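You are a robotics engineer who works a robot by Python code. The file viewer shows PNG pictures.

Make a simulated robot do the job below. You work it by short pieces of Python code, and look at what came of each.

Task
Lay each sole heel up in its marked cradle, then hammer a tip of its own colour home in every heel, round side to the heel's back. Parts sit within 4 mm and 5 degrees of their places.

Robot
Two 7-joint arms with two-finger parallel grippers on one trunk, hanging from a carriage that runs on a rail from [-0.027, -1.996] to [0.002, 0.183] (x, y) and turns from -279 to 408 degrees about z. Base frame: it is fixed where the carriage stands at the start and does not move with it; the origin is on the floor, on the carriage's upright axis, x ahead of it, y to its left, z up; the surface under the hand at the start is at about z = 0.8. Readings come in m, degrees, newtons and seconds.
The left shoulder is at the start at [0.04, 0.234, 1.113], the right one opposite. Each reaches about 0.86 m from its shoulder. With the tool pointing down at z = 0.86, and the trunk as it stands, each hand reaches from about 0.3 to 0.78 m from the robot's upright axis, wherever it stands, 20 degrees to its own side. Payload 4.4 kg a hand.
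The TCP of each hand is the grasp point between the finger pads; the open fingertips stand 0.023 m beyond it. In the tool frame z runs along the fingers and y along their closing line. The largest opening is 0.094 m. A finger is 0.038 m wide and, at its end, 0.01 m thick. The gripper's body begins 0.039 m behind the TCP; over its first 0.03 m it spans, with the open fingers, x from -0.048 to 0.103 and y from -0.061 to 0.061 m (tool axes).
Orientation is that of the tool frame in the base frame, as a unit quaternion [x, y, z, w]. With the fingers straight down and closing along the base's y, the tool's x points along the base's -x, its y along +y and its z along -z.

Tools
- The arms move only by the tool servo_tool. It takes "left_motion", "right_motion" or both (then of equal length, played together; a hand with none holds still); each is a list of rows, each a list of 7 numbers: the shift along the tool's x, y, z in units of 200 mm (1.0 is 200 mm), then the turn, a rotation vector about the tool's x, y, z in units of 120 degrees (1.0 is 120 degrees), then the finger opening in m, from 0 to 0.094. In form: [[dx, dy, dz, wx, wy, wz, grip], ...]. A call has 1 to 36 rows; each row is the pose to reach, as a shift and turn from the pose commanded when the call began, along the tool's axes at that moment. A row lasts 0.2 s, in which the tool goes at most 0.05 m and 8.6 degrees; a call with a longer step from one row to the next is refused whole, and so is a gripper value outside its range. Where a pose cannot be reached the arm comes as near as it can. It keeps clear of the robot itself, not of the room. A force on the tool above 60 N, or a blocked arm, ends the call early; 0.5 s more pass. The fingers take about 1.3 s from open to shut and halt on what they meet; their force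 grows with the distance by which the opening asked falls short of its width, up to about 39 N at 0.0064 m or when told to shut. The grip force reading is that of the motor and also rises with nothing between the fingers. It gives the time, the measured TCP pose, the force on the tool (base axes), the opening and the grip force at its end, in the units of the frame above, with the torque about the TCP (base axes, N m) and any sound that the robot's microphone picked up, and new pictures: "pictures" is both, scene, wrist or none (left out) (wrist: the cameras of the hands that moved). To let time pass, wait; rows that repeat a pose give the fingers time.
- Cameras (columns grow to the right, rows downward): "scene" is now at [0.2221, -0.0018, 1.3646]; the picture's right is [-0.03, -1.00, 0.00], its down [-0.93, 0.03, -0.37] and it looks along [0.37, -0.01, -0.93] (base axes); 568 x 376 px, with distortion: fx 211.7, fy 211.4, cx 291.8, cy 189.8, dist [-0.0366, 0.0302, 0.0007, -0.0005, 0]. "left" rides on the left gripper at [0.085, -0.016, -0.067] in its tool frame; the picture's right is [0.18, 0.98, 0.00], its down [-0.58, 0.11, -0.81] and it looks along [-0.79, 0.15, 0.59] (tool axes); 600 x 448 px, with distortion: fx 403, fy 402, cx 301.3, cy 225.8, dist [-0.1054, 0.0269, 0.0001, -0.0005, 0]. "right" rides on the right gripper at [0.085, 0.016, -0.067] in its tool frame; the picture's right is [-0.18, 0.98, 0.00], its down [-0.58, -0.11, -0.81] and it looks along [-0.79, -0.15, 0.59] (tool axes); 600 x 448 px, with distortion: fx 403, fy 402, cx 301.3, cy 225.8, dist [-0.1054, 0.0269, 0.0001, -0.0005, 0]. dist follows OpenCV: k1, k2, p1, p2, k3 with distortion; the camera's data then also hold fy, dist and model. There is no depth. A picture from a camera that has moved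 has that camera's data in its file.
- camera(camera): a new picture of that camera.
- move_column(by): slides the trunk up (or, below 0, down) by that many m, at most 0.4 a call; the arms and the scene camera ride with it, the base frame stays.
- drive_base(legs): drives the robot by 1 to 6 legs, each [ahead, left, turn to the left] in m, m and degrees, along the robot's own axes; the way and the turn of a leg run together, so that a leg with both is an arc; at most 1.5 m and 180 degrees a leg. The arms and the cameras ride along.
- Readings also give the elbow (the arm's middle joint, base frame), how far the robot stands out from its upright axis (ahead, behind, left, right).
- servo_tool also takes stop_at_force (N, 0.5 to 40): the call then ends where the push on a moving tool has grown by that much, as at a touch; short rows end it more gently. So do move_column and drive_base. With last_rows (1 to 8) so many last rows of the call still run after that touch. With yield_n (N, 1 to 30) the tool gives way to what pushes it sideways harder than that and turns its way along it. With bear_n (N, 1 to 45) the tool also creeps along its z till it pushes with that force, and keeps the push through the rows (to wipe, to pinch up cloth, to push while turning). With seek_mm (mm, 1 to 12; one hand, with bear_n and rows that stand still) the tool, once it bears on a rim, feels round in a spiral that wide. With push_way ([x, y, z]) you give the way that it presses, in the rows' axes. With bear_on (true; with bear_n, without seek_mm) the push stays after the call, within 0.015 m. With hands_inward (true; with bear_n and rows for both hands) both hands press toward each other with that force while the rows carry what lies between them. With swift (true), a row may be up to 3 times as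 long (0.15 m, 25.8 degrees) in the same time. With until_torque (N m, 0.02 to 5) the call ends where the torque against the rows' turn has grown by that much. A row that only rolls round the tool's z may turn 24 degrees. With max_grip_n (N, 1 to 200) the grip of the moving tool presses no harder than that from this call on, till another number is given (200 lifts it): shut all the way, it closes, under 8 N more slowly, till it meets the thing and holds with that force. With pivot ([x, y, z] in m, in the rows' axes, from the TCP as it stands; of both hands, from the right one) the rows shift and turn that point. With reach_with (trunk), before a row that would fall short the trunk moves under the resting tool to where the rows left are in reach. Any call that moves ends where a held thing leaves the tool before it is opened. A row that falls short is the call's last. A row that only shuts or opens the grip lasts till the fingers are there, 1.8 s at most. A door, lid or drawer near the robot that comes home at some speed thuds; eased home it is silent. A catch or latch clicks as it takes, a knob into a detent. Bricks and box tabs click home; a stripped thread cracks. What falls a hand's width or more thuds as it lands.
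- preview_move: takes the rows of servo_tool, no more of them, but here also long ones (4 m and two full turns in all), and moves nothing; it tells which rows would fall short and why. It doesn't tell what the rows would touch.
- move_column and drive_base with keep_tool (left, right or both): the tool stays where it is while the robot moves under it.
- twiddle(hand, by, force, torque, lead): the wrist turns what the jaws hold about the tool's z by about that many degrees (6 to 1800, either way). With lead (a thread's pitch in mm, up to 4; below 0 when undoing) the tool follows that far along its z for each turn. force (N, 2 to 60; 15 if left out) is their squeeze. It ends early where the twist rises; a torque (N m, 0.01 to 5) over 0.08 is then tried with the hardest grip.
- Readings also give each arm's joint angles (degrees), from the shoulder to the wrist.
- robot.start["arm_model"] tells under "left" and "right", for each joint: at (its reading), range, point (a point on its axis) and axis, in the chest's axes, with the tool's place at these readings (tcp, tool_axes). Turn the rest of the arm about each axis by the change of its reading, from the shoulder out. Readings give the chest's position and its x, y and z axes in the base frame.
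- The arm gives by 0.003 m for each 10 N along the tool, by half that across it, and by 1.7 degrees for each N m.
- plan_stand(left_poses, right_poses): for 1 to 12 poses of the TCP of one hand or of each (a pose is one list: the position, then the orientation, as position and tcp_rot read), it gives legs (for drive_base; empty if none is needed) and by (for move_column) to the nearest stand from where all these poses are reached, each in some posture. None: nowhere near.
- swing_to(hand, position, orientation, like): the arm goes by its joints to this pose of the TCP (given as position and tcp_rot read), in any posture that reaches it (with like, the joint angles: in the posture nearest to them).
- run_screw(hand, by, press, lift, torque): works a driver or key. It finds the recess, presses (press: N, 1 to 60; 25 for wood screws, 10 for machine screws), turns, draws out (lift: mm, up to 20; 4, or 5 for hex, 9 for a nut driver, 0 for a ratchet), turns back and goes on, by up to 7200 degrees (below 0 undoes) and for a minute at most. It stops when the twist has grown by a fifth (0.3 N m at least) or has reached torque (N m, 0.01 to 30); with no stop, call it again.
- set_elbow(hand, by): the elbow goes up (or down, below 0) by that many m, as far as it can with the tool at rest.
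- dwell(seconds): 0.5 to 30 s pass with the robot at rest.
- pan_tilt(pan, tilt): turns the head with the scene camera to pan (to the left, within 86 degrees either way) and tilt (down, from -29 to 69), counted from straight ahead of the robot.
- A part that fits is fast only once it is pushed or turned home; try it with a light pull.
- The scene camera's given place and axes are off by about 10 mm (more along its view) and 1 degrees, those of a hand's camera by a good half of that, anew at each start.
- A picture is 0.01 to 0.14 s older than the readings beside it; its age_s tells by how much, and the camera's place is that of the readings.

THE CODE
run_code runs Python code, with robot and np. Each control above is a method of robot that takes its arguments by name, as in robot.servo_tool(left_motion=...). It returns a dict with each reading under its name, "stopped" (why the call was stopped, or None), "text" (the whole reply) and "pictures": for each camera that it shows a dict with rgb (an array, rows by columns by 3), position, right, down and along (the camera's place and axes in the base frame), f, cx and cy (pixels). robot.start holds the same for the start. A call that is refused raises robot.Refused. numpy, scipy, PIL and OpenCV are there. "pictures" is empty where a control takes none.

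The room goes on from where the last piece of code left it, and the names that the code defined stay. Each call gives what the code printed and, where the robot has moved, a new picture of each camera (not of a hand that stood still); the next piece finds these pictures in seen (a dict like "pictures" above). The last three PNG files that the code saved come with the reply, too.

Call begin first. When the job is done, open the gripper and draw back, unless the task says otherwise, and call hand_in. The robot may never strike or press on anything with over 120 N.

Request:
begin()

```text
The code runs in /workdir/runs/start0.
time: 0.0
left_position: [0.4274, 0.3401, 1.0993]
left_tcp_rot: [0.0, 1.0, 0.001, -0.001]
left_ft_force: [1.7, 0.0, 0.4]
left_moment: [-0.02, 0.02, 0.01]
left_grip_width: 0.0938
left_grip_force: 0.0
left_joint angles: [86.2, 63.6, -59.3, 115.7, 100.9, -115.2, 54.1]
left_elbow: [0.2308, 0.5574, 1.1149]
right_position: [0.5813, -0.1611, 1.1591]
right_tcp_rot: [0.001, 1.0, 0.0, 0.0]
right_ft_force: [0.1, -1.3, -0.6]
right_moment: [0.02, 0.0, -0.02]
right_grip_width: 0.0939
right_grip_force: 0.1
right_joint angles: [99.5, 26.9, -70.3, 78.0, 93.7, -115.2, 53.3]
right_elbow: [0.381, -0.379, 1.1765]
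trunk travel left (down, up): [-0.25, 0.52]
robot x, y, heading: [0.0013, -0.0023, -0.1]
stands out: [0.636, 0.094, 0.637, 0.459]
chest position: [0.0003, 0.001, 1.1127]
chest axes: [[1.0, 0.0, 0.0], [0.0, 1.0, 0.0], [0.0, 0.0, 1.0]]
head pan, tilt: [-1.7, 68.3]
at 0 s; pictures: scene, right, left
```

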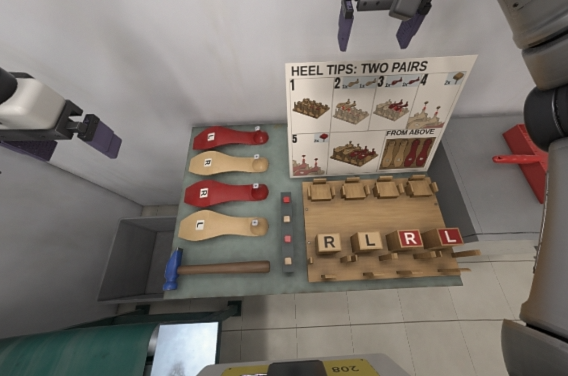

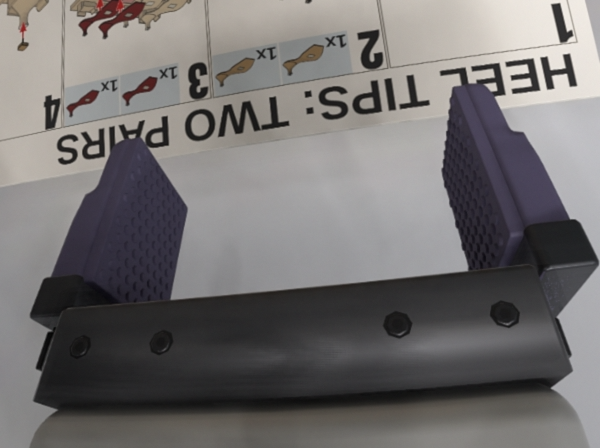

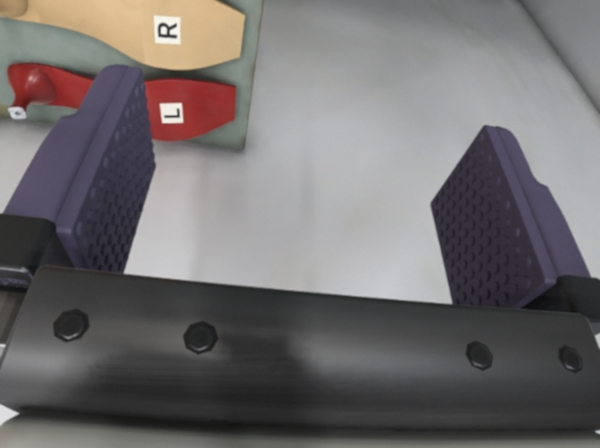

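```python
import numpy as np, cv2
from PIL import Image
print(robot.start.keys())
p=robot.start['pictures']
for k,v in p.items():
    print(k,{a:(b if a!='rgb' else b.shape) for a,b in v.items()})
print(robot.start['arm_model'])
im=p['scene']['rgb']
Image.fromarray(im[40:320,140:500]).resize((1440,1120),Image.LANCZOS).save('a.png')
Image.fromarray(im[50:190,280:490]).resize((1470,980),Image.LANCZOS).save('b.png')
```

```text
dict_keys(['stopped', 'text', 'time', 'left_position', 'left_tcp_rot', 'left_ft_force', 'left_moment', 'left_grip_width', 'left_grip_force', 'left_joint angles', 'left_elbow', 'right_position', 'right_tcp_rot', 'right_ft_force', 'right_moment', 'right_grip_width', 'right_grip_force', 'right_joint angles', 'right_elbow', 'trunk travel left (down, up)', 'robot x, y, heading', 'stands out', 'chest position', 'chest axes', 'head pan, tilt', 'pictures', 'arm_model'])
scene {'position': array([ 0.2221, -0.0018,  1.3646]), 'right': array([-0.0301, -0.9995,  0.    ]), 'down': array([-0.9285,  0.028 , -0.3702]), 'along': array([ 0.37  , -0.0111, -0.929 ]), 'f': 211.7, 'cx': 291.8, 'cy': 189.8, 'fy': 211.4, 'dist': array([-0.0366,  0.0302,  0.0007, -0.0005,  0.    ]), 'model': 'radial', 'age_s': 0.049, 'rgb': (376, 568, 3)}
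right {'position': array([ 0.4973, -0.1446,  1.2247]), 'right': array([ 1.849e-01,  9.827e-01, -2.000e-04]), 'down': array([ 0.5814, -0.1092,  0.8063]), 'along': array([ 0.7924, -0.1491, -0.5916]), 'f': 403.0, 'cx': 301.3, 'cy': 225.8, 'fy': 402.0, 'dist': array([-1.054e-01,  2.690e-02,  1.000e-04, -5.000e-04,  0.000e+00]), 'model': 'radial', 'age_s': 0.027, 'rgb': (448, 600, 3)}
left {'position': array([0.3438, 0.3243, 1.1646]), 'right': array([-1.852e-01,  9.827e-01,  7.000e-04]), 'down': array([0.5819, 0.1091, 0.806 ]), 'along': array([ 0.7919,  0.1497, -0.592 ]), 'f': 403.0, 'cx': 301.3, 'cy': 225.8, 'fy': 402.0, 'dist': array([-1.054e-01,  2.690e-02,  1.000e-04, -5.000e-04,  0.000e+00]), 'model': 'radial', 'age_s': 0.04, 'rgb': (448, 600, 3)}
{'left': {'at': [86.15, 63.61, -59.33, 115.66, 100.92, -115.17, 54.06], 'range': [[-66.0, 170.0], [-23.0, 147.0], [-147.0, 147.0], [2.0, 144.0], [-164.0, 164.0], [-115.0, 115.0], [-172.0, 172.0]], 'point': [[0.04, 0.1614, 0.0], [0.04, 0.2344, 0.0], [0.0898, 0.335, -0.0033], [0.2312, 0.5579, 0.0031], [0.31, 0.5016, 0.0528], [0.4277, 0.3395, 0.1468], [0.4276, 0.3395, 0.0918]], 'axis': [[0.0, -1.0, 0.0], [0.0671, 0.0, 0.9977], [-0.4435, -0.8958, 0.0298], [0.3981, -0.2267, -0.8889], [-0.5317, 0.7325, -0.425], [-0.8094, -0.5873, 0.0003], [0.0004, 0.0, 1.0]], 'slides': [False, False, False, False, False, False, False], 'tcp': [0.4276, 0.3395, -0.0152], 'tool_axes': [[-1.0, -0.0005, 0.0004], [-0.0005, 1.0, 0.0], [-0.0004, 0.0, -1.0]]}, 'right': {'at': [99.49, 26.94, -70.27, 77.95, 93.72, -115.17, 53.31], 'range': [[-66.0, 170.0], [-23.0, 147.0], [-147.0, 147.0], [2.0, 144.0], [-164.0, 164.0], [-115.0, 115.0], [-172.0, 172.0]], 'point': [[0.04, -0.1614, 0.0], [0.04, -0.2343, 0.0], [0.1388, -0.2852, 0.0165], [0.3807, -0.3778, 0.0677], [0.4615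, -0.3214, 0.1138], [0.5811, -0.1607, 0.2079], [0.5812, -0.1608, 0.1529]], 'axis': [[0.0, -1.0, 0.0], [0.1648, 0.0, -0.9863], [0.8793, -0.453, 0.1469], [-0.306, -0.301, 0.9032], [0.5404, 0.7261, 0.4251], [0.802, -0.5973, 0.0007], [0.0004, -0.0006, -1.0]], 'slides': [False, False, False, False, False, False, False], 'tcp': [0.5812, -0.1608, 0.0459], 'tool_axes': [[-1.0, -0.0002, -0.0004], [-0.0002, 1.0, -0.0006], [0.0004, -0.0006, -1.0]]}}
at 0 s; pictures: a.png, b.png
```

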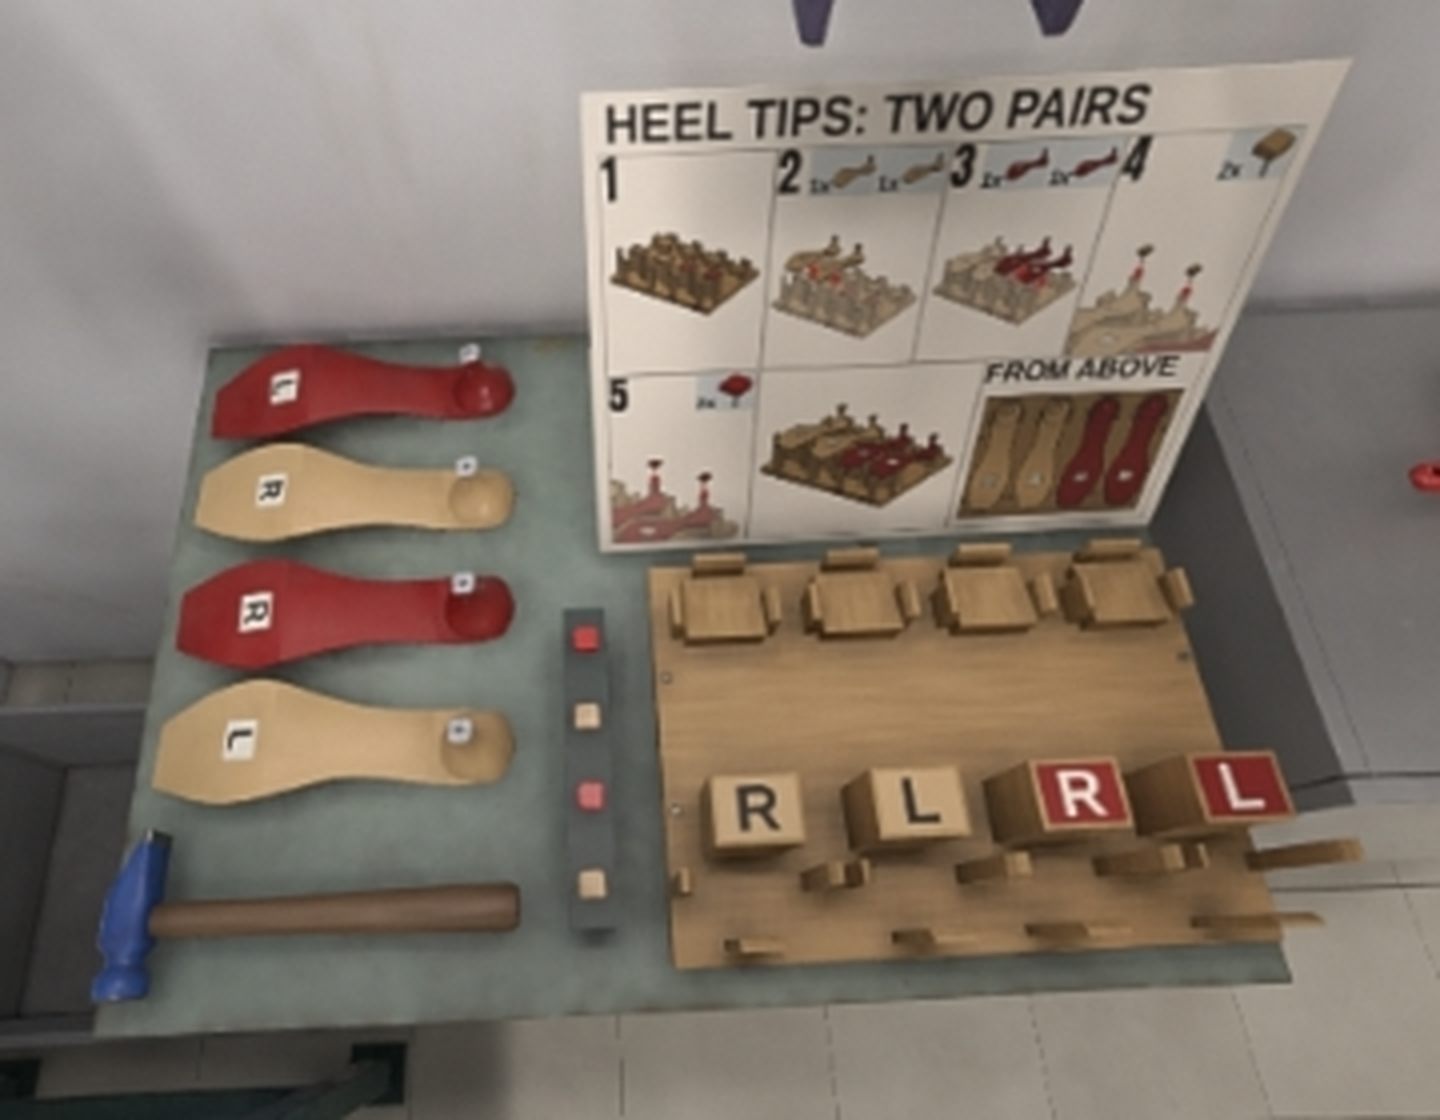

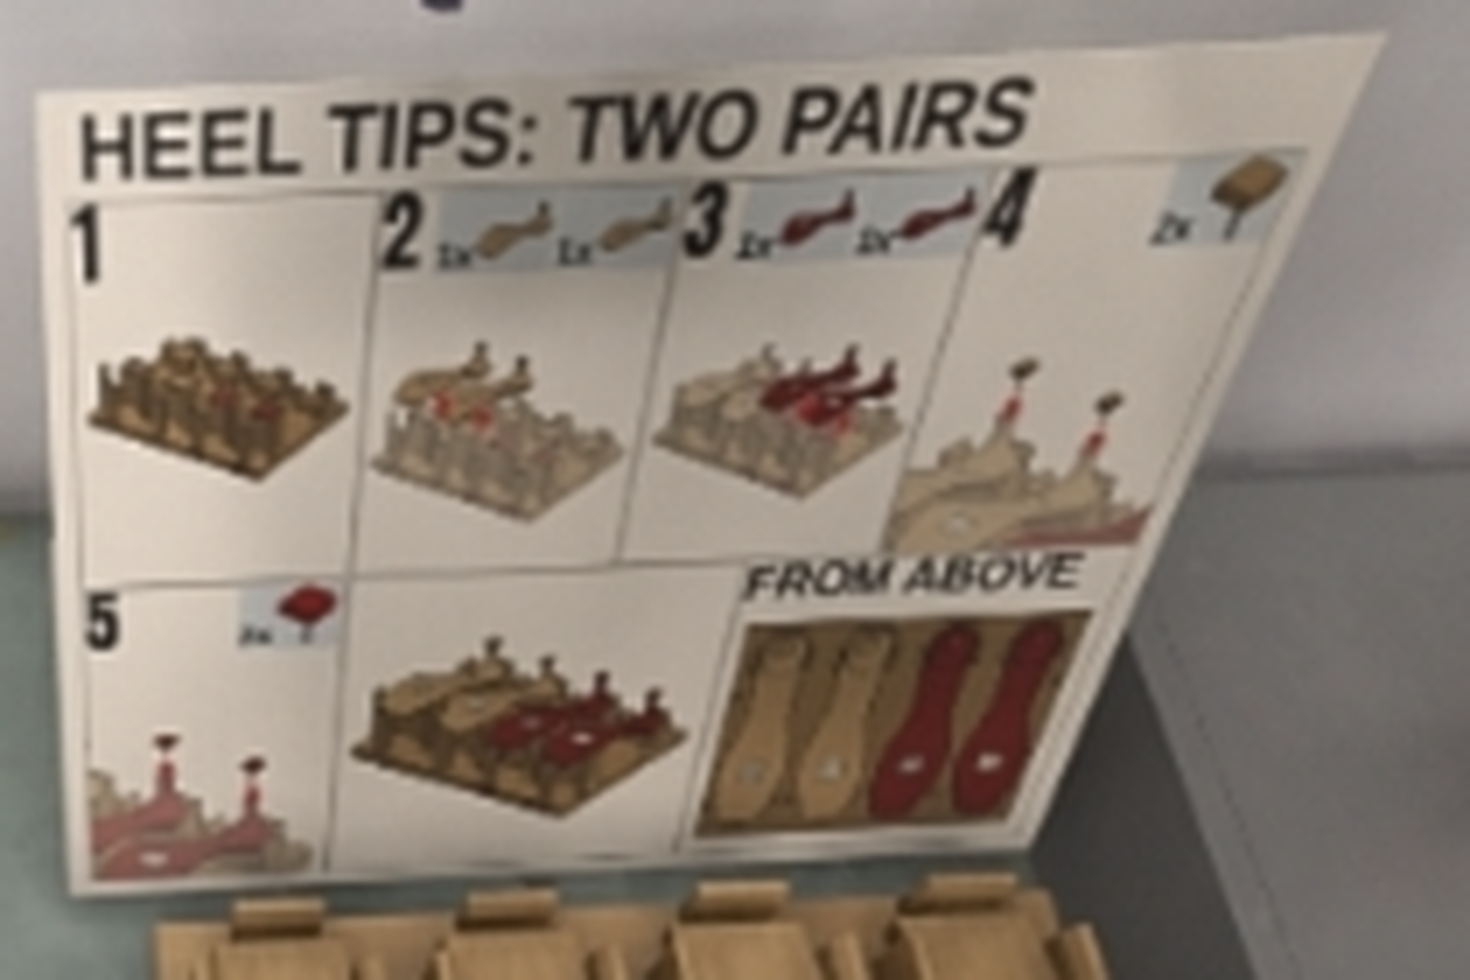

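```python
from scipy.spatial.transform import Rotation as Rot, Slerp
import time, pickle
np.set_printoptions(precision=4,suppress=True,linewidth=160)
def K(c): return np.array([[c['f'],0,c['cx']],[0,c.get('fy',c['f']),c['cy']],[0,0,1.]])
def camR(c): return np.array([c['right'],c['down'],c['along']]).T
def ray(c,u,v):
    n=cv2.undistortPointsIter(np.array([[[u,v]]],float),K(c),np.array(c['dist'],float),None,None,(3,50,1e-9))[0,0]
    d=camR(c)@np.array([n[0],n[1],1.]); return np.array(c['position']),d/np.linalg.norm(d)
def onz(c,u,v,z):
    o,d=ray(c,u,v); return o+d*(z-o[2])/d[2]
def proj(c,P):
    P=np.atleast_2d(P).astype(float); q=(P-c['position'])@camR(c)
    return cv2.projectPoints(q,np.zeros(3),np.zeros(3),K(c),np.array(c['dist'],float))[0][:,0]
def tri(obs):
    A=np.zeros((3,3));b=np.zeros(3)
    for c,u,v in obs:
        o,d=ray(c,u,v);M=np.eye(3)-np.outer(d,d);A+=M;b+=M@o
    P=np.linalg.solve(A,b)
    return P,[np.round(proj(c,P)[0]-[u,v],1) for c,u,v in obs]
S0=robot.start['pictures']['scene']
def A(u,v): return (140+(u+.5)/4-.5,40+(v+.5)/4-.5)
for n,(u,v,z) in dict(tabFL=(210,348,.8),tabNL=(97,1035,.8),tabNR=(1290,980,.8),boardFL=(648,570,.81),boardNL=(672,967,.81),boardNR=(1283,937,.81),boardFR=(1160,548,.81),postBL=(600,550,.8),postBR=(1148,525,.8),
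  s1toe=(213,415,.8),s1heel=(515,388,.8),s2toe=(197,505,.8),s2heel=(515,498,.8),s3toe=(180,622,.8),s3heel=(515,607,.8),s4toe=(158,742,.8),s4heel=(515,745,.8),
  hamend=(520,905,.81),hamhead=(130,920,.81),hamface=(120,998,.81),hampeen=(157,832,.81),t1=(586,638,.83),t4=(593,884,.83)).items():
    print(n,onz(S0,*A(u,v),z))
```

```text
tabFL [0.681  0.3125 0.8   ]
tabNL [0.1754 0.307  0.8   ]
tabNR [ 0.1839 -0.4192  0.8   ]
boardFL [ 0.4658 -0.0372  0.81  ]
boardNL [ 0.2035 -0.0395  0.81  ]
boardNR [ 0.2083 -0.4158  0.81  ]
boardFR [ 0.4726 -0.4128  0.81  ]
postBL [ 0.4873 -0.0034  0.8   ]
postBR [ 0.4963 -0.4163  0.8   ]
s1toe [0.6152 0.3003 0.8   ]
s1heel [0.6327 0.0608 0.8   ]
s2toe [0.5345 0.3006 0.8   ]
s2heel [0.5327 0.0596 0.8   ]
s3toe [0.4399 0.2985 0.8   ]
s3heel [0.4441 0.0586 0.8   ]
s4toe [0.3531 0.2998 0.8   ]
s4heel [0.3443 0.0576 0.8   ]
hamend [0.2418 0.0525 0.81  ]
hamhead [0.2395 0.2935 0.81  ]
hamface [0.1957 0.2917 0.81  ]
hampeen [0.2922 0.2855 0.81  ]
t1 [0.4086 0.0078 0.83  ]
t4 [0.2518 0.0067 0.83  ]
at 0 s; pictures: none, as the robot has not moved
```

```python
ST=dict(robot.start)
LOG=[]
def upd(r):
    for k,v in r.items():
        if k not in('pictures',): ST[k]=v
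    return r
def pose(h): return np.array(ST[h+'_position'],float),Rot.from_quat(ST[h+'_tcp_rot'])
DOWN=Rot.from_quat([0,1,0,0])
def ori(yaw=0,pitch=0,roll=0):
    # yaw about base z; pitch>0: fingers point ahead (away from camera side); roll about heading
    return Rot.from_euler('z',yaw,degrees=True)*Rot.from_euler('x',roll,degrees=True)*Rot.from_euler('y',-pitch,degrees=True)*DOWN
GR={'left':0.094,'right':0.094}
def mkrows(h,wps,grip=None,step=0.04,astep=7.5,hold=0):
    p0,R0=pose(h); g=GR[h] if grip is None else grip
    rows=[];pa,Ra=p0,R0
    for p,R in wps:
        p=pa if p is None else np.array(p,float); R=Ra if R is None else R
        ang=np.degrees((Ra.inv()*R).magnitude())
        n=max(1,int(np.ceil(max(np.linalg.norm(p-pa)/step,ang/astep))))
        rv=(Ra.inv()*R).as_rotvec()
        for i in range(1,n+1):
            t=i/n; pp=pa+(p-pa)*t; RR=Ra*Rot.from_rotvec(rv*t)
            rows.append(list(R0.inv().apply(pp-p0)/0.2)+list(np.degrees((R0.inv()*RR).as_rotvec())/120)+[g])
        pa,Ra=p,R
    rows+= [rows[-1]]*hold
    return [[float(x) for x in r] for r in rows]
def brief(h,r=None):
    p,R=pose(h)
    print(h,'t',ST['time'],'p',p,'z',R.apply([0,0,1]),'x',R.apply([1,0,0]),'F',ST[h+'_ft_force'],'M',ST[h+'_moment'],'w',ST[h+'_grip_width'],'gf',ST[h+'_grip_force'],'q',ST[h+'_joint angles'],'STOP' if ST['stopped'] else '',ST['stopped'] or '')
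def go(h,p=None,R=None,grip=None,step=0.04,astep=7.5,hold=0,via=(),quiet=False,**kw):
    rows=mkrows(h,list(via)+[(p,R)],grip,step,astep,hold)
    assert len(rows)<=36,len(rows)
    if grip is not None: GR[h]=grip
    r=upd(robot.servo_tool(**{h+'_motion':rows},**kw))
    if not quiet or r['stopped']: brief(h)
    return r
def prev(h,p=None,R=None,via=()):
    rows=mkrows(h,list(via)+[(p,R)],None,0.05,8.5)
    r=robot.preview_move(**{h+'_motion':rows}); print(r['text']); return r
PICS={}
def snap(cam,name=None):
    r=robot.camera(camera=cam); c=r['pictures'][cam]
    c=dict(c)
    if cam!='scene': c['tcp']=pose(cam); c['hand']=cam; c['w']=ST[cam+'_grip_width']
    if name: PICS[name]=c
    return c
def show(c,fn,box=None,s=2,grid=0,pts=None):
    im=c['rgb'] if isinstance(c,dict) else c
    if box is None: box=(0,0,im.shape[1],im.shape[0])
    x0,y0,x1,y1=[int(b) for b in box]; x0=max(x0,0);y0=max(y0,0);x1=min(x1,im.shape[1]);y1=min(y1,im.shape[0])
    o=cv2.resize(np.ascontiguousarray(im[y0:y1,x0:x1]),None,fx=s,fy=s,interpolation=cv2.INTER_CUBIC)
    if grid:
        for x in range((x0//grid+1)*grid,x1,grid):
            X=int((x-x0+.5)*s); cv2.line(o,(X,0),(X,10),(255,255,0),1); cv2.putText(o,str(x),(X-12,24),0,.45,(255,255,0),1)
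            for y in range((y0//grid+1)*grid,y1,grid):
                Y=int((y-y0+.5)*s); cv2.drawMarker(o,(X,Y),(0,255,255),0,5,1)
        for y in range((y0//grid+1)*grid,y1,grid):
            Y=int((y-y0+.5)*s); cv2.line(o,(0,Y),(10,Y),(255,255,0),1); cv2.putText(o,str(y),(12,Y+4),0,.45,(255,255,0),1)
    if pts is not None:
        for u,v in pts: cv2.drawMarker(o,(int((u-x0+.5)*s),int((v-y0+.5)*s)),(0,255,0),0,9,1)
    if fn: Image.fromarray(o).save(fn)
    return o
prev('left',[0.30,0.17,1.02],ori(0,-15))
prev('right',[0.28,-0.2,1.08],ori(0,-15))
```

```text
every row is in reach
every row is in reach
at 0 s; pictures: scene
```

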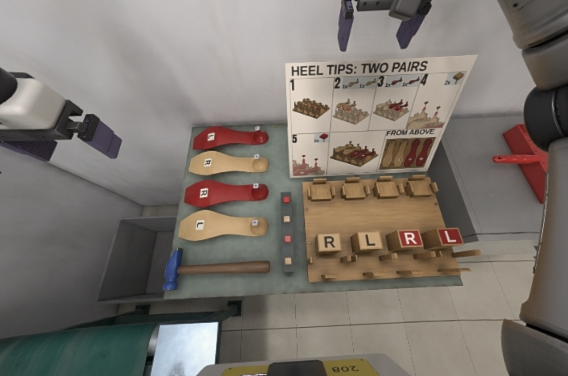

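```python
go('left',[0.30,0.17,1.04],ori(0,-15))
go('right',[0.30,-0.2,1.12],ori(0,-15),via=[([0.45,-0.18,1.16],None)])
c=snap('left','L1');show(c,'a.png')
c=snap('right','R1');show(c,'b.png')
print(ST['text'])
```

```text
left t 2.4 p [0.304  0.1682 1.0359] z [-0.2577 -0.0042 -0.9662] x [-0.9662 -0.0015  0.2577] F [0.0, 0.3, -0.2] M [0.0, -0.04, 0.03] w 0.0938 gf 0.0 q [92.8, 47.1, -76.5, 136.1, 117.7, -98.8, 92.7]  
right t 4.4 p [ 0.299  -0.2022  1.1184] z [-0.2558  0.     -0.9667] x [-0.9667  0.      0.2558] F [0.3, -0.3, -0.2] M [0.01, 0.02, -0.03] w 0.0939 gf 0.1 q [113.4, 53.0, -83.9, 132.2, 132.3, -100.1, 84.5]  
time: 4.4
left_position: [0.3038, 0.1682, 1.0359]
left_tcp_rot: [-0.001, 0.992, -0.002, -0.13]
left_ft_force: [0.3, -0.9, 0.0]
left_moment: [0.01, 0.0, 0.04]
left_grip_width: 0.0938
left_grip_force: 0.0
left_joint angles: [92.9, 47.1, -76.4, 136.1, 117.9, -98.8, 92.7]
left_elbow: [0.3132, 0.4864, 1.1343]
right_position: [0.299, -0.2022, 1.1184]
right_tcp_rot: [0.0, 0.992, 0.0, -0.129]
right_ft_force: [0.3, -0.3, -0.2]
right_moment: [0.01, 0.02, -0.03]
right_grip_width: 0.0939
right_grip_force: 0.1
right_joint angles: [113.4, 53.0, -83.9, 132.2, 132.3, -100.1, 84.5]
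right_elbow: [0.2677, -0.5119, 1.212]
right joints allow a turn about the tool's z of: [120.0, -270.0]
trunk travel left (down, up): [-0.25, 0.52]
robot x, y, heading: [0.0013, -0.0023, -0.1]
stands out: [0.406, 0.094, 0.561, 0.584]
chest position: [0.0002, -0.0006, 1.1104]
chest axes: [[1.0, 0.0, 0.0], [0.0, 1.0, 0.0], [0.0, 0.0, 1.0]]
head pan, tilt: [-1.7, 68.3]
at 4 s; pictures: scene, right, left, a.png, b.png
```

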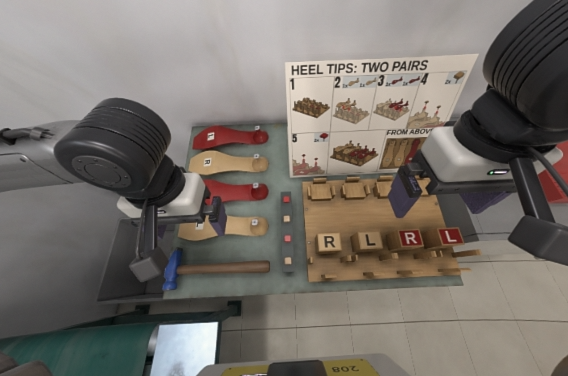

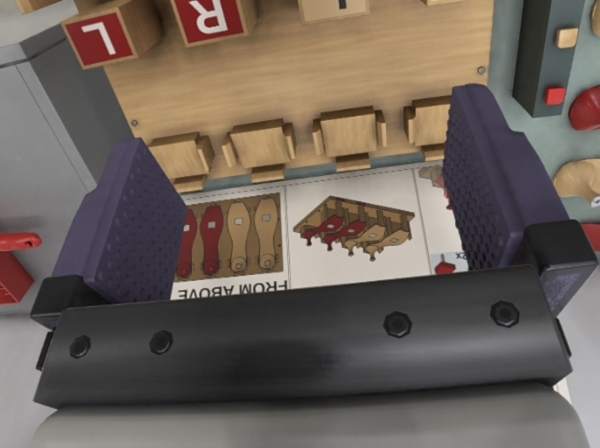

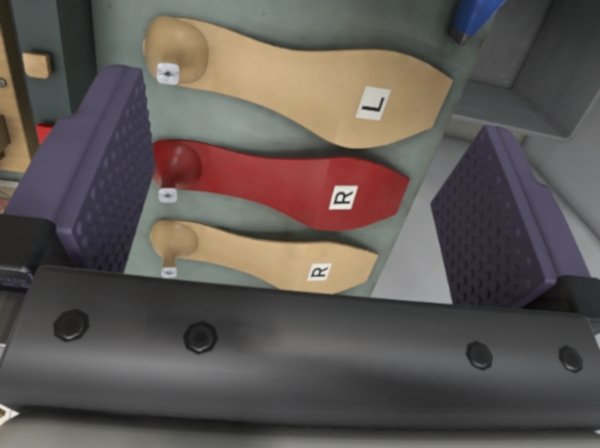

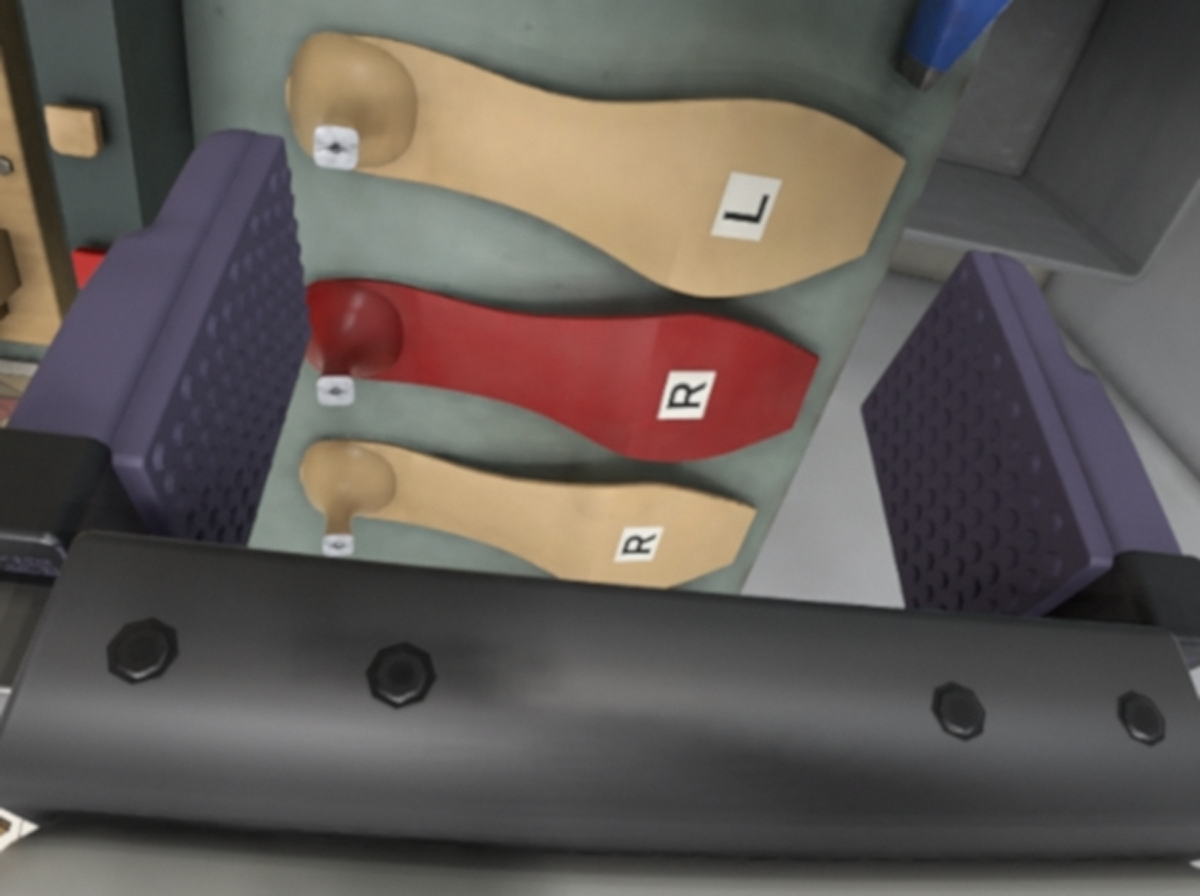

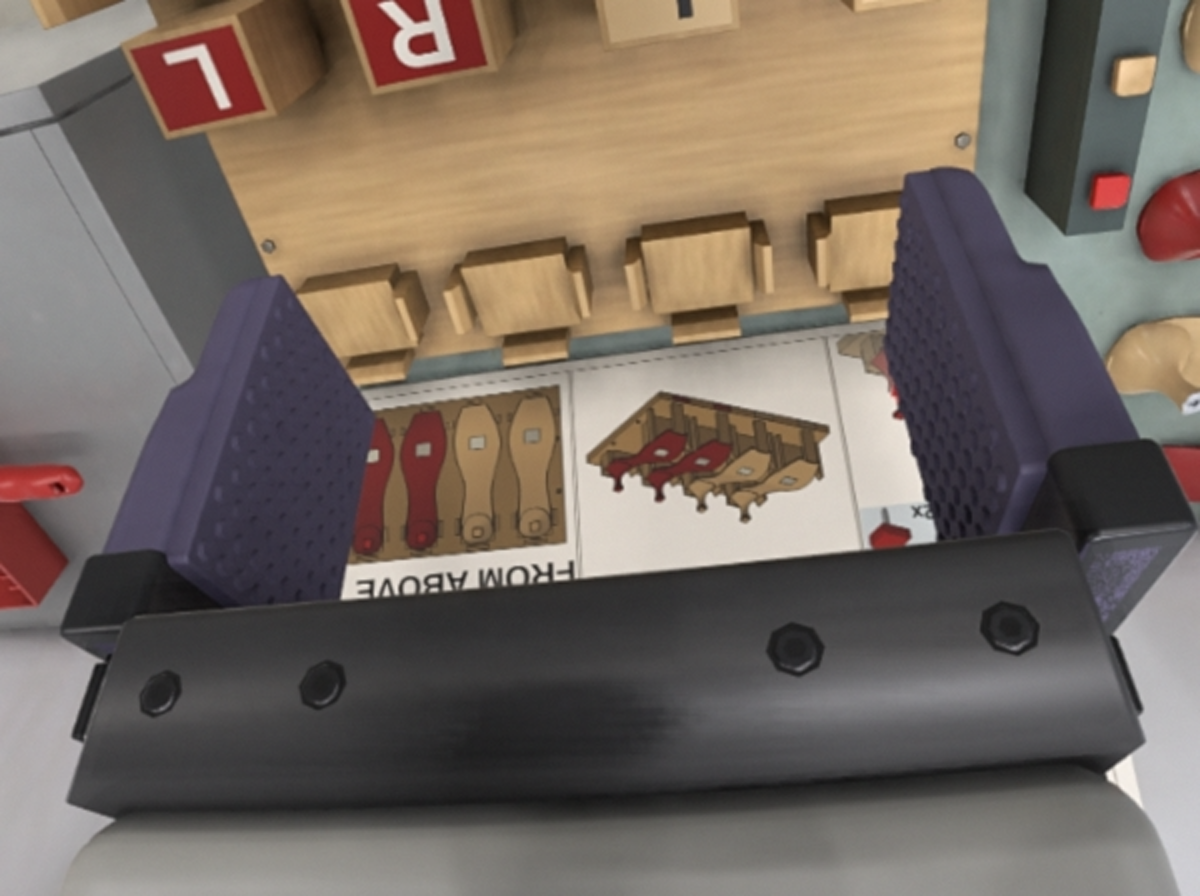

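```python
L1,R1=PICS['L1'],PICS['R1']
def H(u,v): return ((u+.5)/2-.5,(v+.5)/2-.5)
print('tip1',tri([(S0,*A(586,638)),(R1,*H(1110,191))]))
print('tip2',tri([(S0,*A(587,716)),(R1,*H(1133,76)),(L1,*H(73,130))]))
print('heel4',tri([(S0,*A(459,730)),(L1,*H(336,148))]))
print('heel3',tri([(S0,*A(462,583)),(L1,*H(335,391))]))
print('heel2',tri([(S0,*A(466,466)),(L1,*H(338,545)),(R1,*H(1192,404))]))
print('screw',tri([(S0,*A(666,678)),(L1,*H(4,165)),(R1,*H(962,140))]))
print('screw',tri([(S0,*A(1183,657)),(R1,*H(267,246))]))
print('L lab far right',tri([(S0,*A(1274,752)),(R1,*H(167,138))]))
print('R lab far right',tri([(S0,*A(1116,757)),(R1,*H(374,94))]))
print('seat near left',tri([(S0,*A(815,632)),(R1,*H(745,222))]))
```

```text
tip1 (array([0.4051, 0.0078, 0.8374]), [array([-0.1,  0.3]), array([-0.2,  1. ])])
tip2 (array([0.3476, 0.0045, 0.849 ]), [array([1.4, 1.1]), array([ 2.1, -0.6]), array([3.7, 5.2])])
heel4 (array([0.3451, 0.0887, 0.8368]), [array([0.2, 0.7]), array([0.6, 2.7])])
heel3 (array([0.4438, 0.0887, 0.8449]), [array([0.2, 0.3]), array([0.6, 1.1])])
heel2 (array([0.5436, 0.087 , 0.8334]), [array([ 1.6, -0.6]), array([ 2.3, -2.2]), array([3.3, 0.3])])
screw (array([ 0.3831, -0.0507,  0.804 ]), [array([1.7, 1.3]), array([4.1, 4.7]), array([ 2.4, -0.1])])
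screw (array([ 0.4188, -0.4808,  0.7053]), [array([-0.3,  0.5]), array([-0.2,  1.4])])
L lab far right (array([ 0.3175, -0.4484,  0.8074]), [array([-0. ,  1.7]), array([0.9, 4.4])])
R lab far right (array([ 0.311 , -0.3196,  0.844 ]), [array([0. , 1.7]), array([0.9, 5. ])])
seat near left (array([ 0.4265, -0.1609,  0.7723]), [array([-0.1,  0.6]), array([-0.2,  1.6])])
at 4 s; pictures: none, as the robot has not moved
```

```python
def look(h,target,dist,R,uv=(300,110)):
    # TCP pose such that target is seen at pixel uv at distance dist
    c=robot.start['pictures'][h]
    p0=np.array(robot.start[h+'_position']);R0=Rot.from_quat(robot.start[h+'_tcp_rot'])
    o,d=ray(c,*uv); ot=R0.inv().apply(o-p0); dt=R0.inv().apply(d)
    return np.array(target)-R.apply(ot+dt*dist)
go('right',[0.33,-0.36,1.12],ori(0,-10),quiet=True)
for n,t,d,R in [('L2',[0.44,0.17,0.82],0.28,ori(0,0)),('L3',[0.40,0.1,0.82],0.28,ori(-45,0)),('L4',[0.40,0.05,0.83],0.28,ori(-90,0))]:
    p=look('left',t,d,R);print(p)
    go('left',p,R); snap('left',n)
show(PICS['L2'],'a.png');show(PICS['L3'],'b.png');show(PICS['L4'],'c.png')
```

```text
[0.3557 0.1552 0.9767]
left t 7.3 p [0.3533 0.1536 0.9782] z [-0.004 -0.002 -1.   ] x [-1.     0.     0.004] F [-0.7, 0.9, 1.0] M [-0.01, 0.01, 0.02] w 0.0938 gf 0.1 q [87.6, 45.2, -81.6, 135.8, 93.9, -95.8, 90.8]  
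[0.3299 0.1492 0.9767]
left t 9.1 p [0.3274 0.1511 0.9767] z [ 0.0018 -0.0008 -1.    ] x [-0.7004  0.7137 -0.0018] F [0.1, -0.8, 0.4] M [-0.03, -0.03, 0.01] w 0.0938 gf 0.0 q [87.4, 44.7, -81.5, 140.3, 93.8, -95.7, 50.1]  
[0.3852 0.1343 0.9867]
left t 10.9 p [0.388  0.1355 0.9873] z [-0.0014  0.0071 -1.    ] x [-0.0099  0.9999  0.0071] F [0.0, -0.1, -0.2] M [0.03, 0.0, -0.03] w 0.0938 gf 0.0 q [87.2, 40.5, -79.9, 128.4, 93.6, -98.2, -1.6]
at 11 s; pictures: scene, right, left, a.png, b.png, c.png
```

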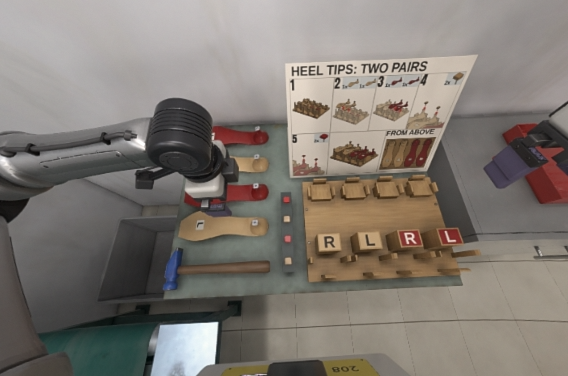

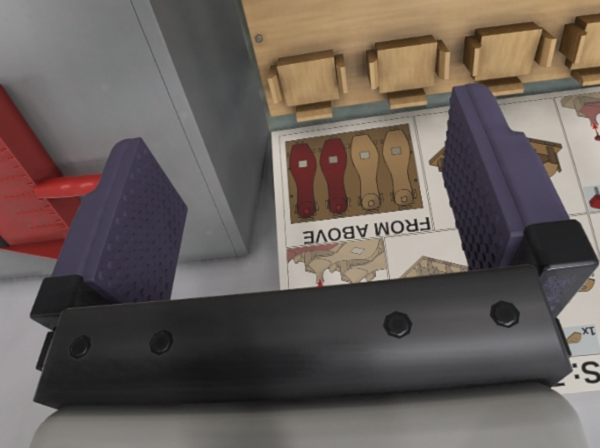

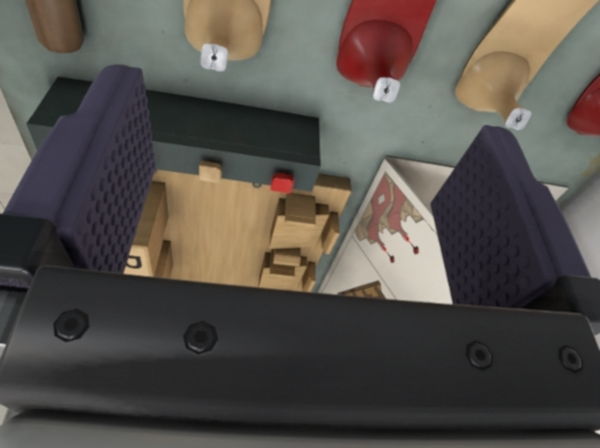

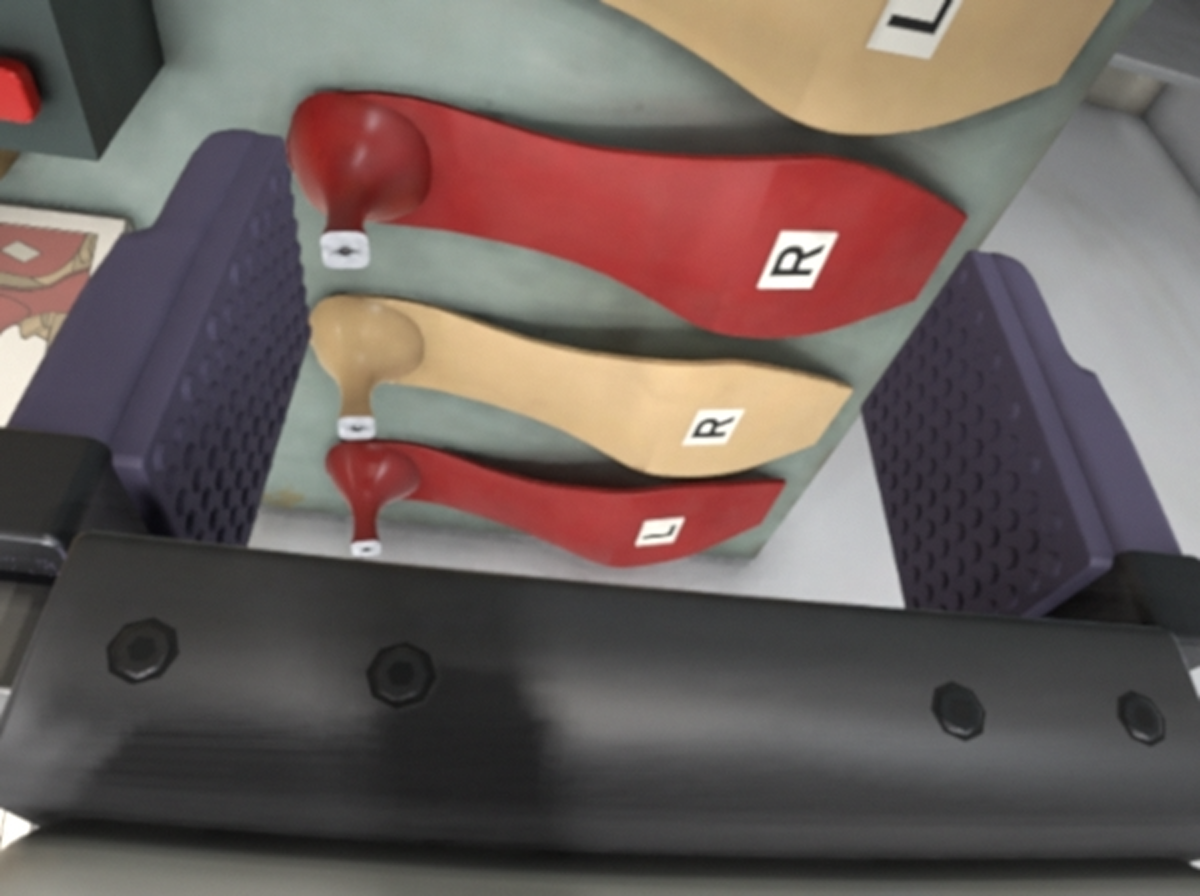

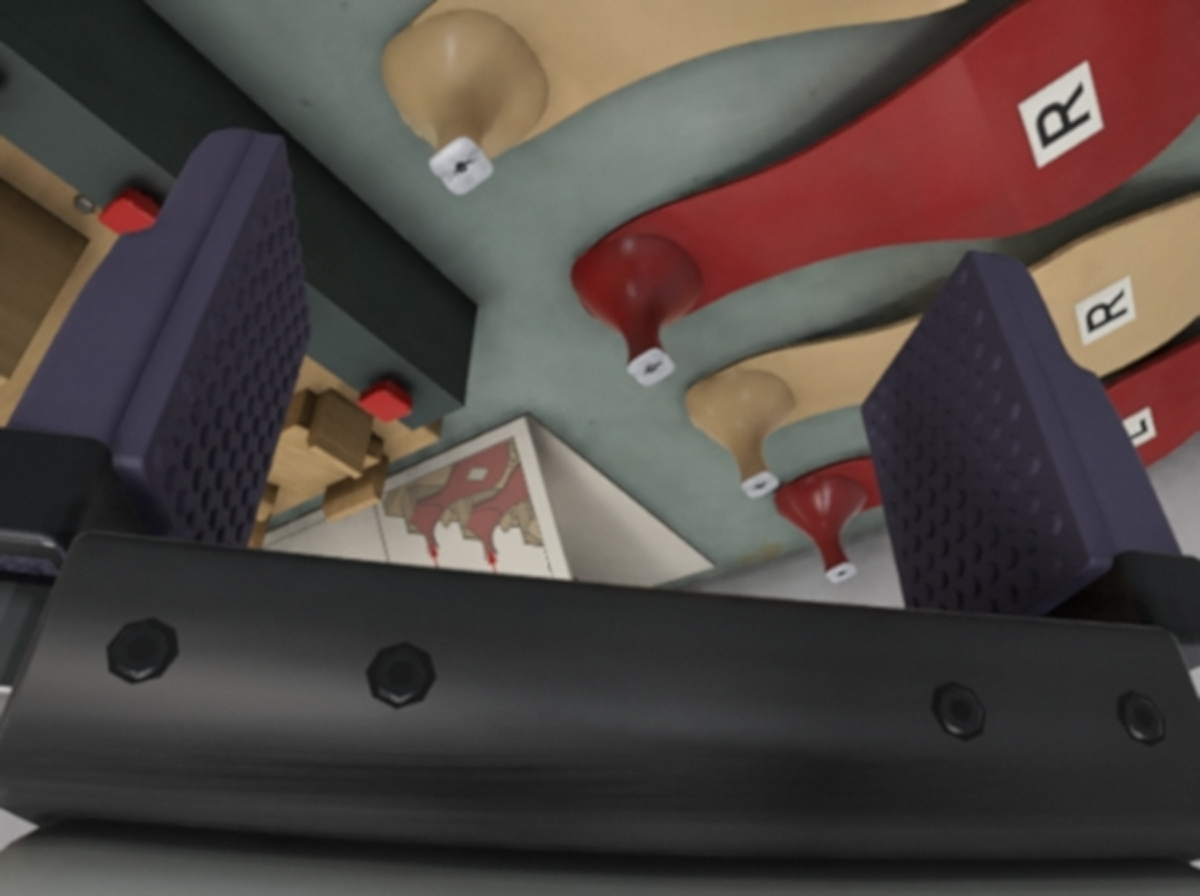

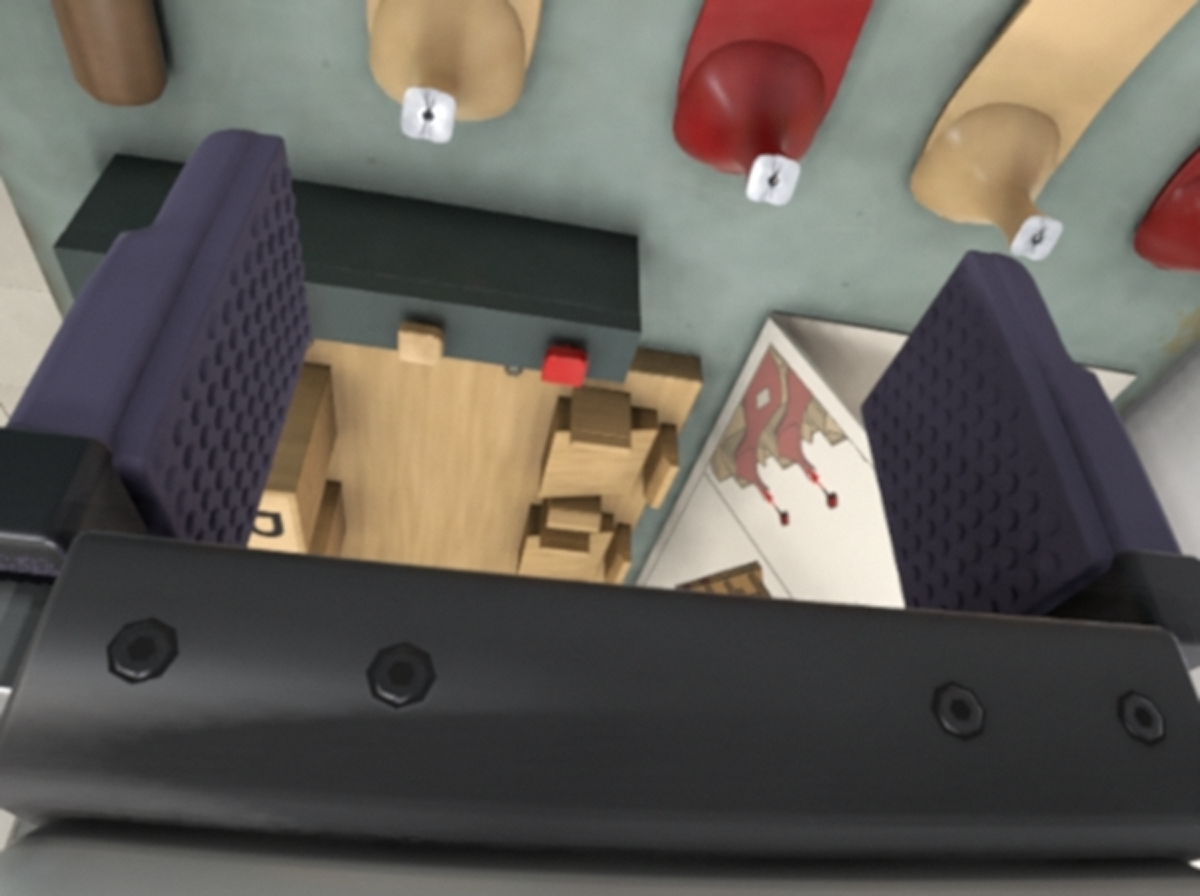

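```python
L2,L3,L4=PICS['L2'],PICS['L3'],PICS['L4']
print('heel4',tri([(L1,*H(336,148)),(L3,*H(461,166)),(L4,*H(428,115))]))
print('heel3',tri([(L1,*H(335,391)),(L2,*H(345,250)),(L3,*H(651,368)),(L4,*H(773,180))]))
print('heel2',tri([(L1,*H(338,545)),(L2,*H(357,428)),(L3,*H(760,485)),(L4,*H(1037,238))]))
print('heel1',tri([(L2,*H(366,549)),(L3,*H(841,573))]))
print('tip1',tri([(L3,*H(385,405)),(L4,*H(563,371))]))
print('screw',tri([(L1,*H(4,165)),(L4,*H(513,368))]))
print('holder corner top',tri([(L2,*H(98,157)),(L3,*H(464,403)),(L4,*H(640,331))]))
print('holder corner bot',tri([(L2,*H(163,65)),(L3,*H(478,304)),(L4,*H(638,236))]))
print('label',tri([(L1,*H(716,371)),(L2,*H(837,231)),(L3,*H(1088,62))]))
print('toe',tri([(L1,*H(819,357)),(L2,*H(967,214))]))
print('poster corner',tri([(L2,*H(133,221)),(L3,*H(527,414)),(L4,*H(773,312))]))
```

```text
heel4 (array([0.3447, 0.0879, 0.8402]), [array([-1.5,  3.6]), array([-1.6, -2.5]), array([-1.4, -1.8])])
heel3 (array([0.4502, 0.0865, 0.8399]), [array([-0.7,  3.4]), array([-1.1,  0.9]), array([-1. , -2.2]), array([-2.1, -2.6])])
heel2 (array([0.5449, 0.0855, 0.8404]), [array([-0.6,  3.6]), array([-0.8,  0.6]), array([-0.6, -1.4]), array([-2.8, -3.2])])
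heel1 (array([0.6458, 0.085 , 0.8424]), [array([-0.,  1.]), array([-0.4, -0.8])])
tip1 (array([0.3993, 0.0023, 0.8554]), [array([-0.5,  0.9]), array([ 0.1, -1. ])])
screw (array([ 0.3822, -0.0563,  0.8022]), [array([-2. ,  2.1]), array([-1.3, -2.2])])
holder corner top (array([0.4253, 0.0155, 0.8418]), [array([-0.7,  2.6]), array([-1.1, -0.4]), array([-0.3, -1.8])])
holder corner bot (array([0.4262, 0.015 , 0.7851]), [array([-0.8,  1.8]), array([-0.9,  0. ]), array([-0.3, -1.7])])
label (array([0.4248, 0.2504, 0.8236]), [array([-0.5,  2.1]), array([1.6, 0.8]), array([-3.3, -3. ])])
toe (array([0.4209, 0.3046, 0.802 ]), [array([-0.3,  0.7]), array([ 0.6, -0.9])])
poster corner (array([ 0.4944, -0.0115,  0.7889]), [array([-1.7,  1.9]), array([ 0.2, -0.4]), array([-0.7, -1.6])])
at 11 s; pictures: none, as the robot has not moved
```

```python
for n,t,d,R in [('T1',[0.375,0.002,0.853],0.185,ori(-90,-25)),('T2',[0.275,0.002,0.853],0.185,ori(-90,-25))]:
    p=look('left',t,d,R,(300,120));print(p)
    r=prev('left',p,R)
    go('left',p,R); snap('left',n)
show(PICS['T1'],'a.png',(130,0,480,290),4);show(PICS['T2'],'b.png',(130,0,480,290),4)
```

```text
[ 0.3699 -0.0035  0.9373]
every row is in reach
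left t 12.2 p [ 0.3664 -0.0033  0.9382] z [ 0.0078  0.4211 -0.907 ] x [0.0026 0.907  0.4212] F [0.0, 0.1, 0.0] M [-0.03, -0.02, -0.01] w 0.0938 gf 0.2 q [99.9, 5.6, -103.8, 111.3, 100.2, -98.8, 13.3]  
[ 0.2699 -0.0035  0.9373]
every row is in reach
left t 13.4 p [ 0.2712 -0.0052  0.9365] z [-0.0034  0.4171 -0.9088] x [-0.0022  0.9088  0.4171] F [0.8, -0.4, -0.2] M [0.04, 0.02, -0.01] w 0.0938 gf 0.1 q [99.1, 1.0, -102.4, 124.1, 103.8, -96.0, 31.0]
at 13 s; pictures: scene, left, a.png, b.png
```

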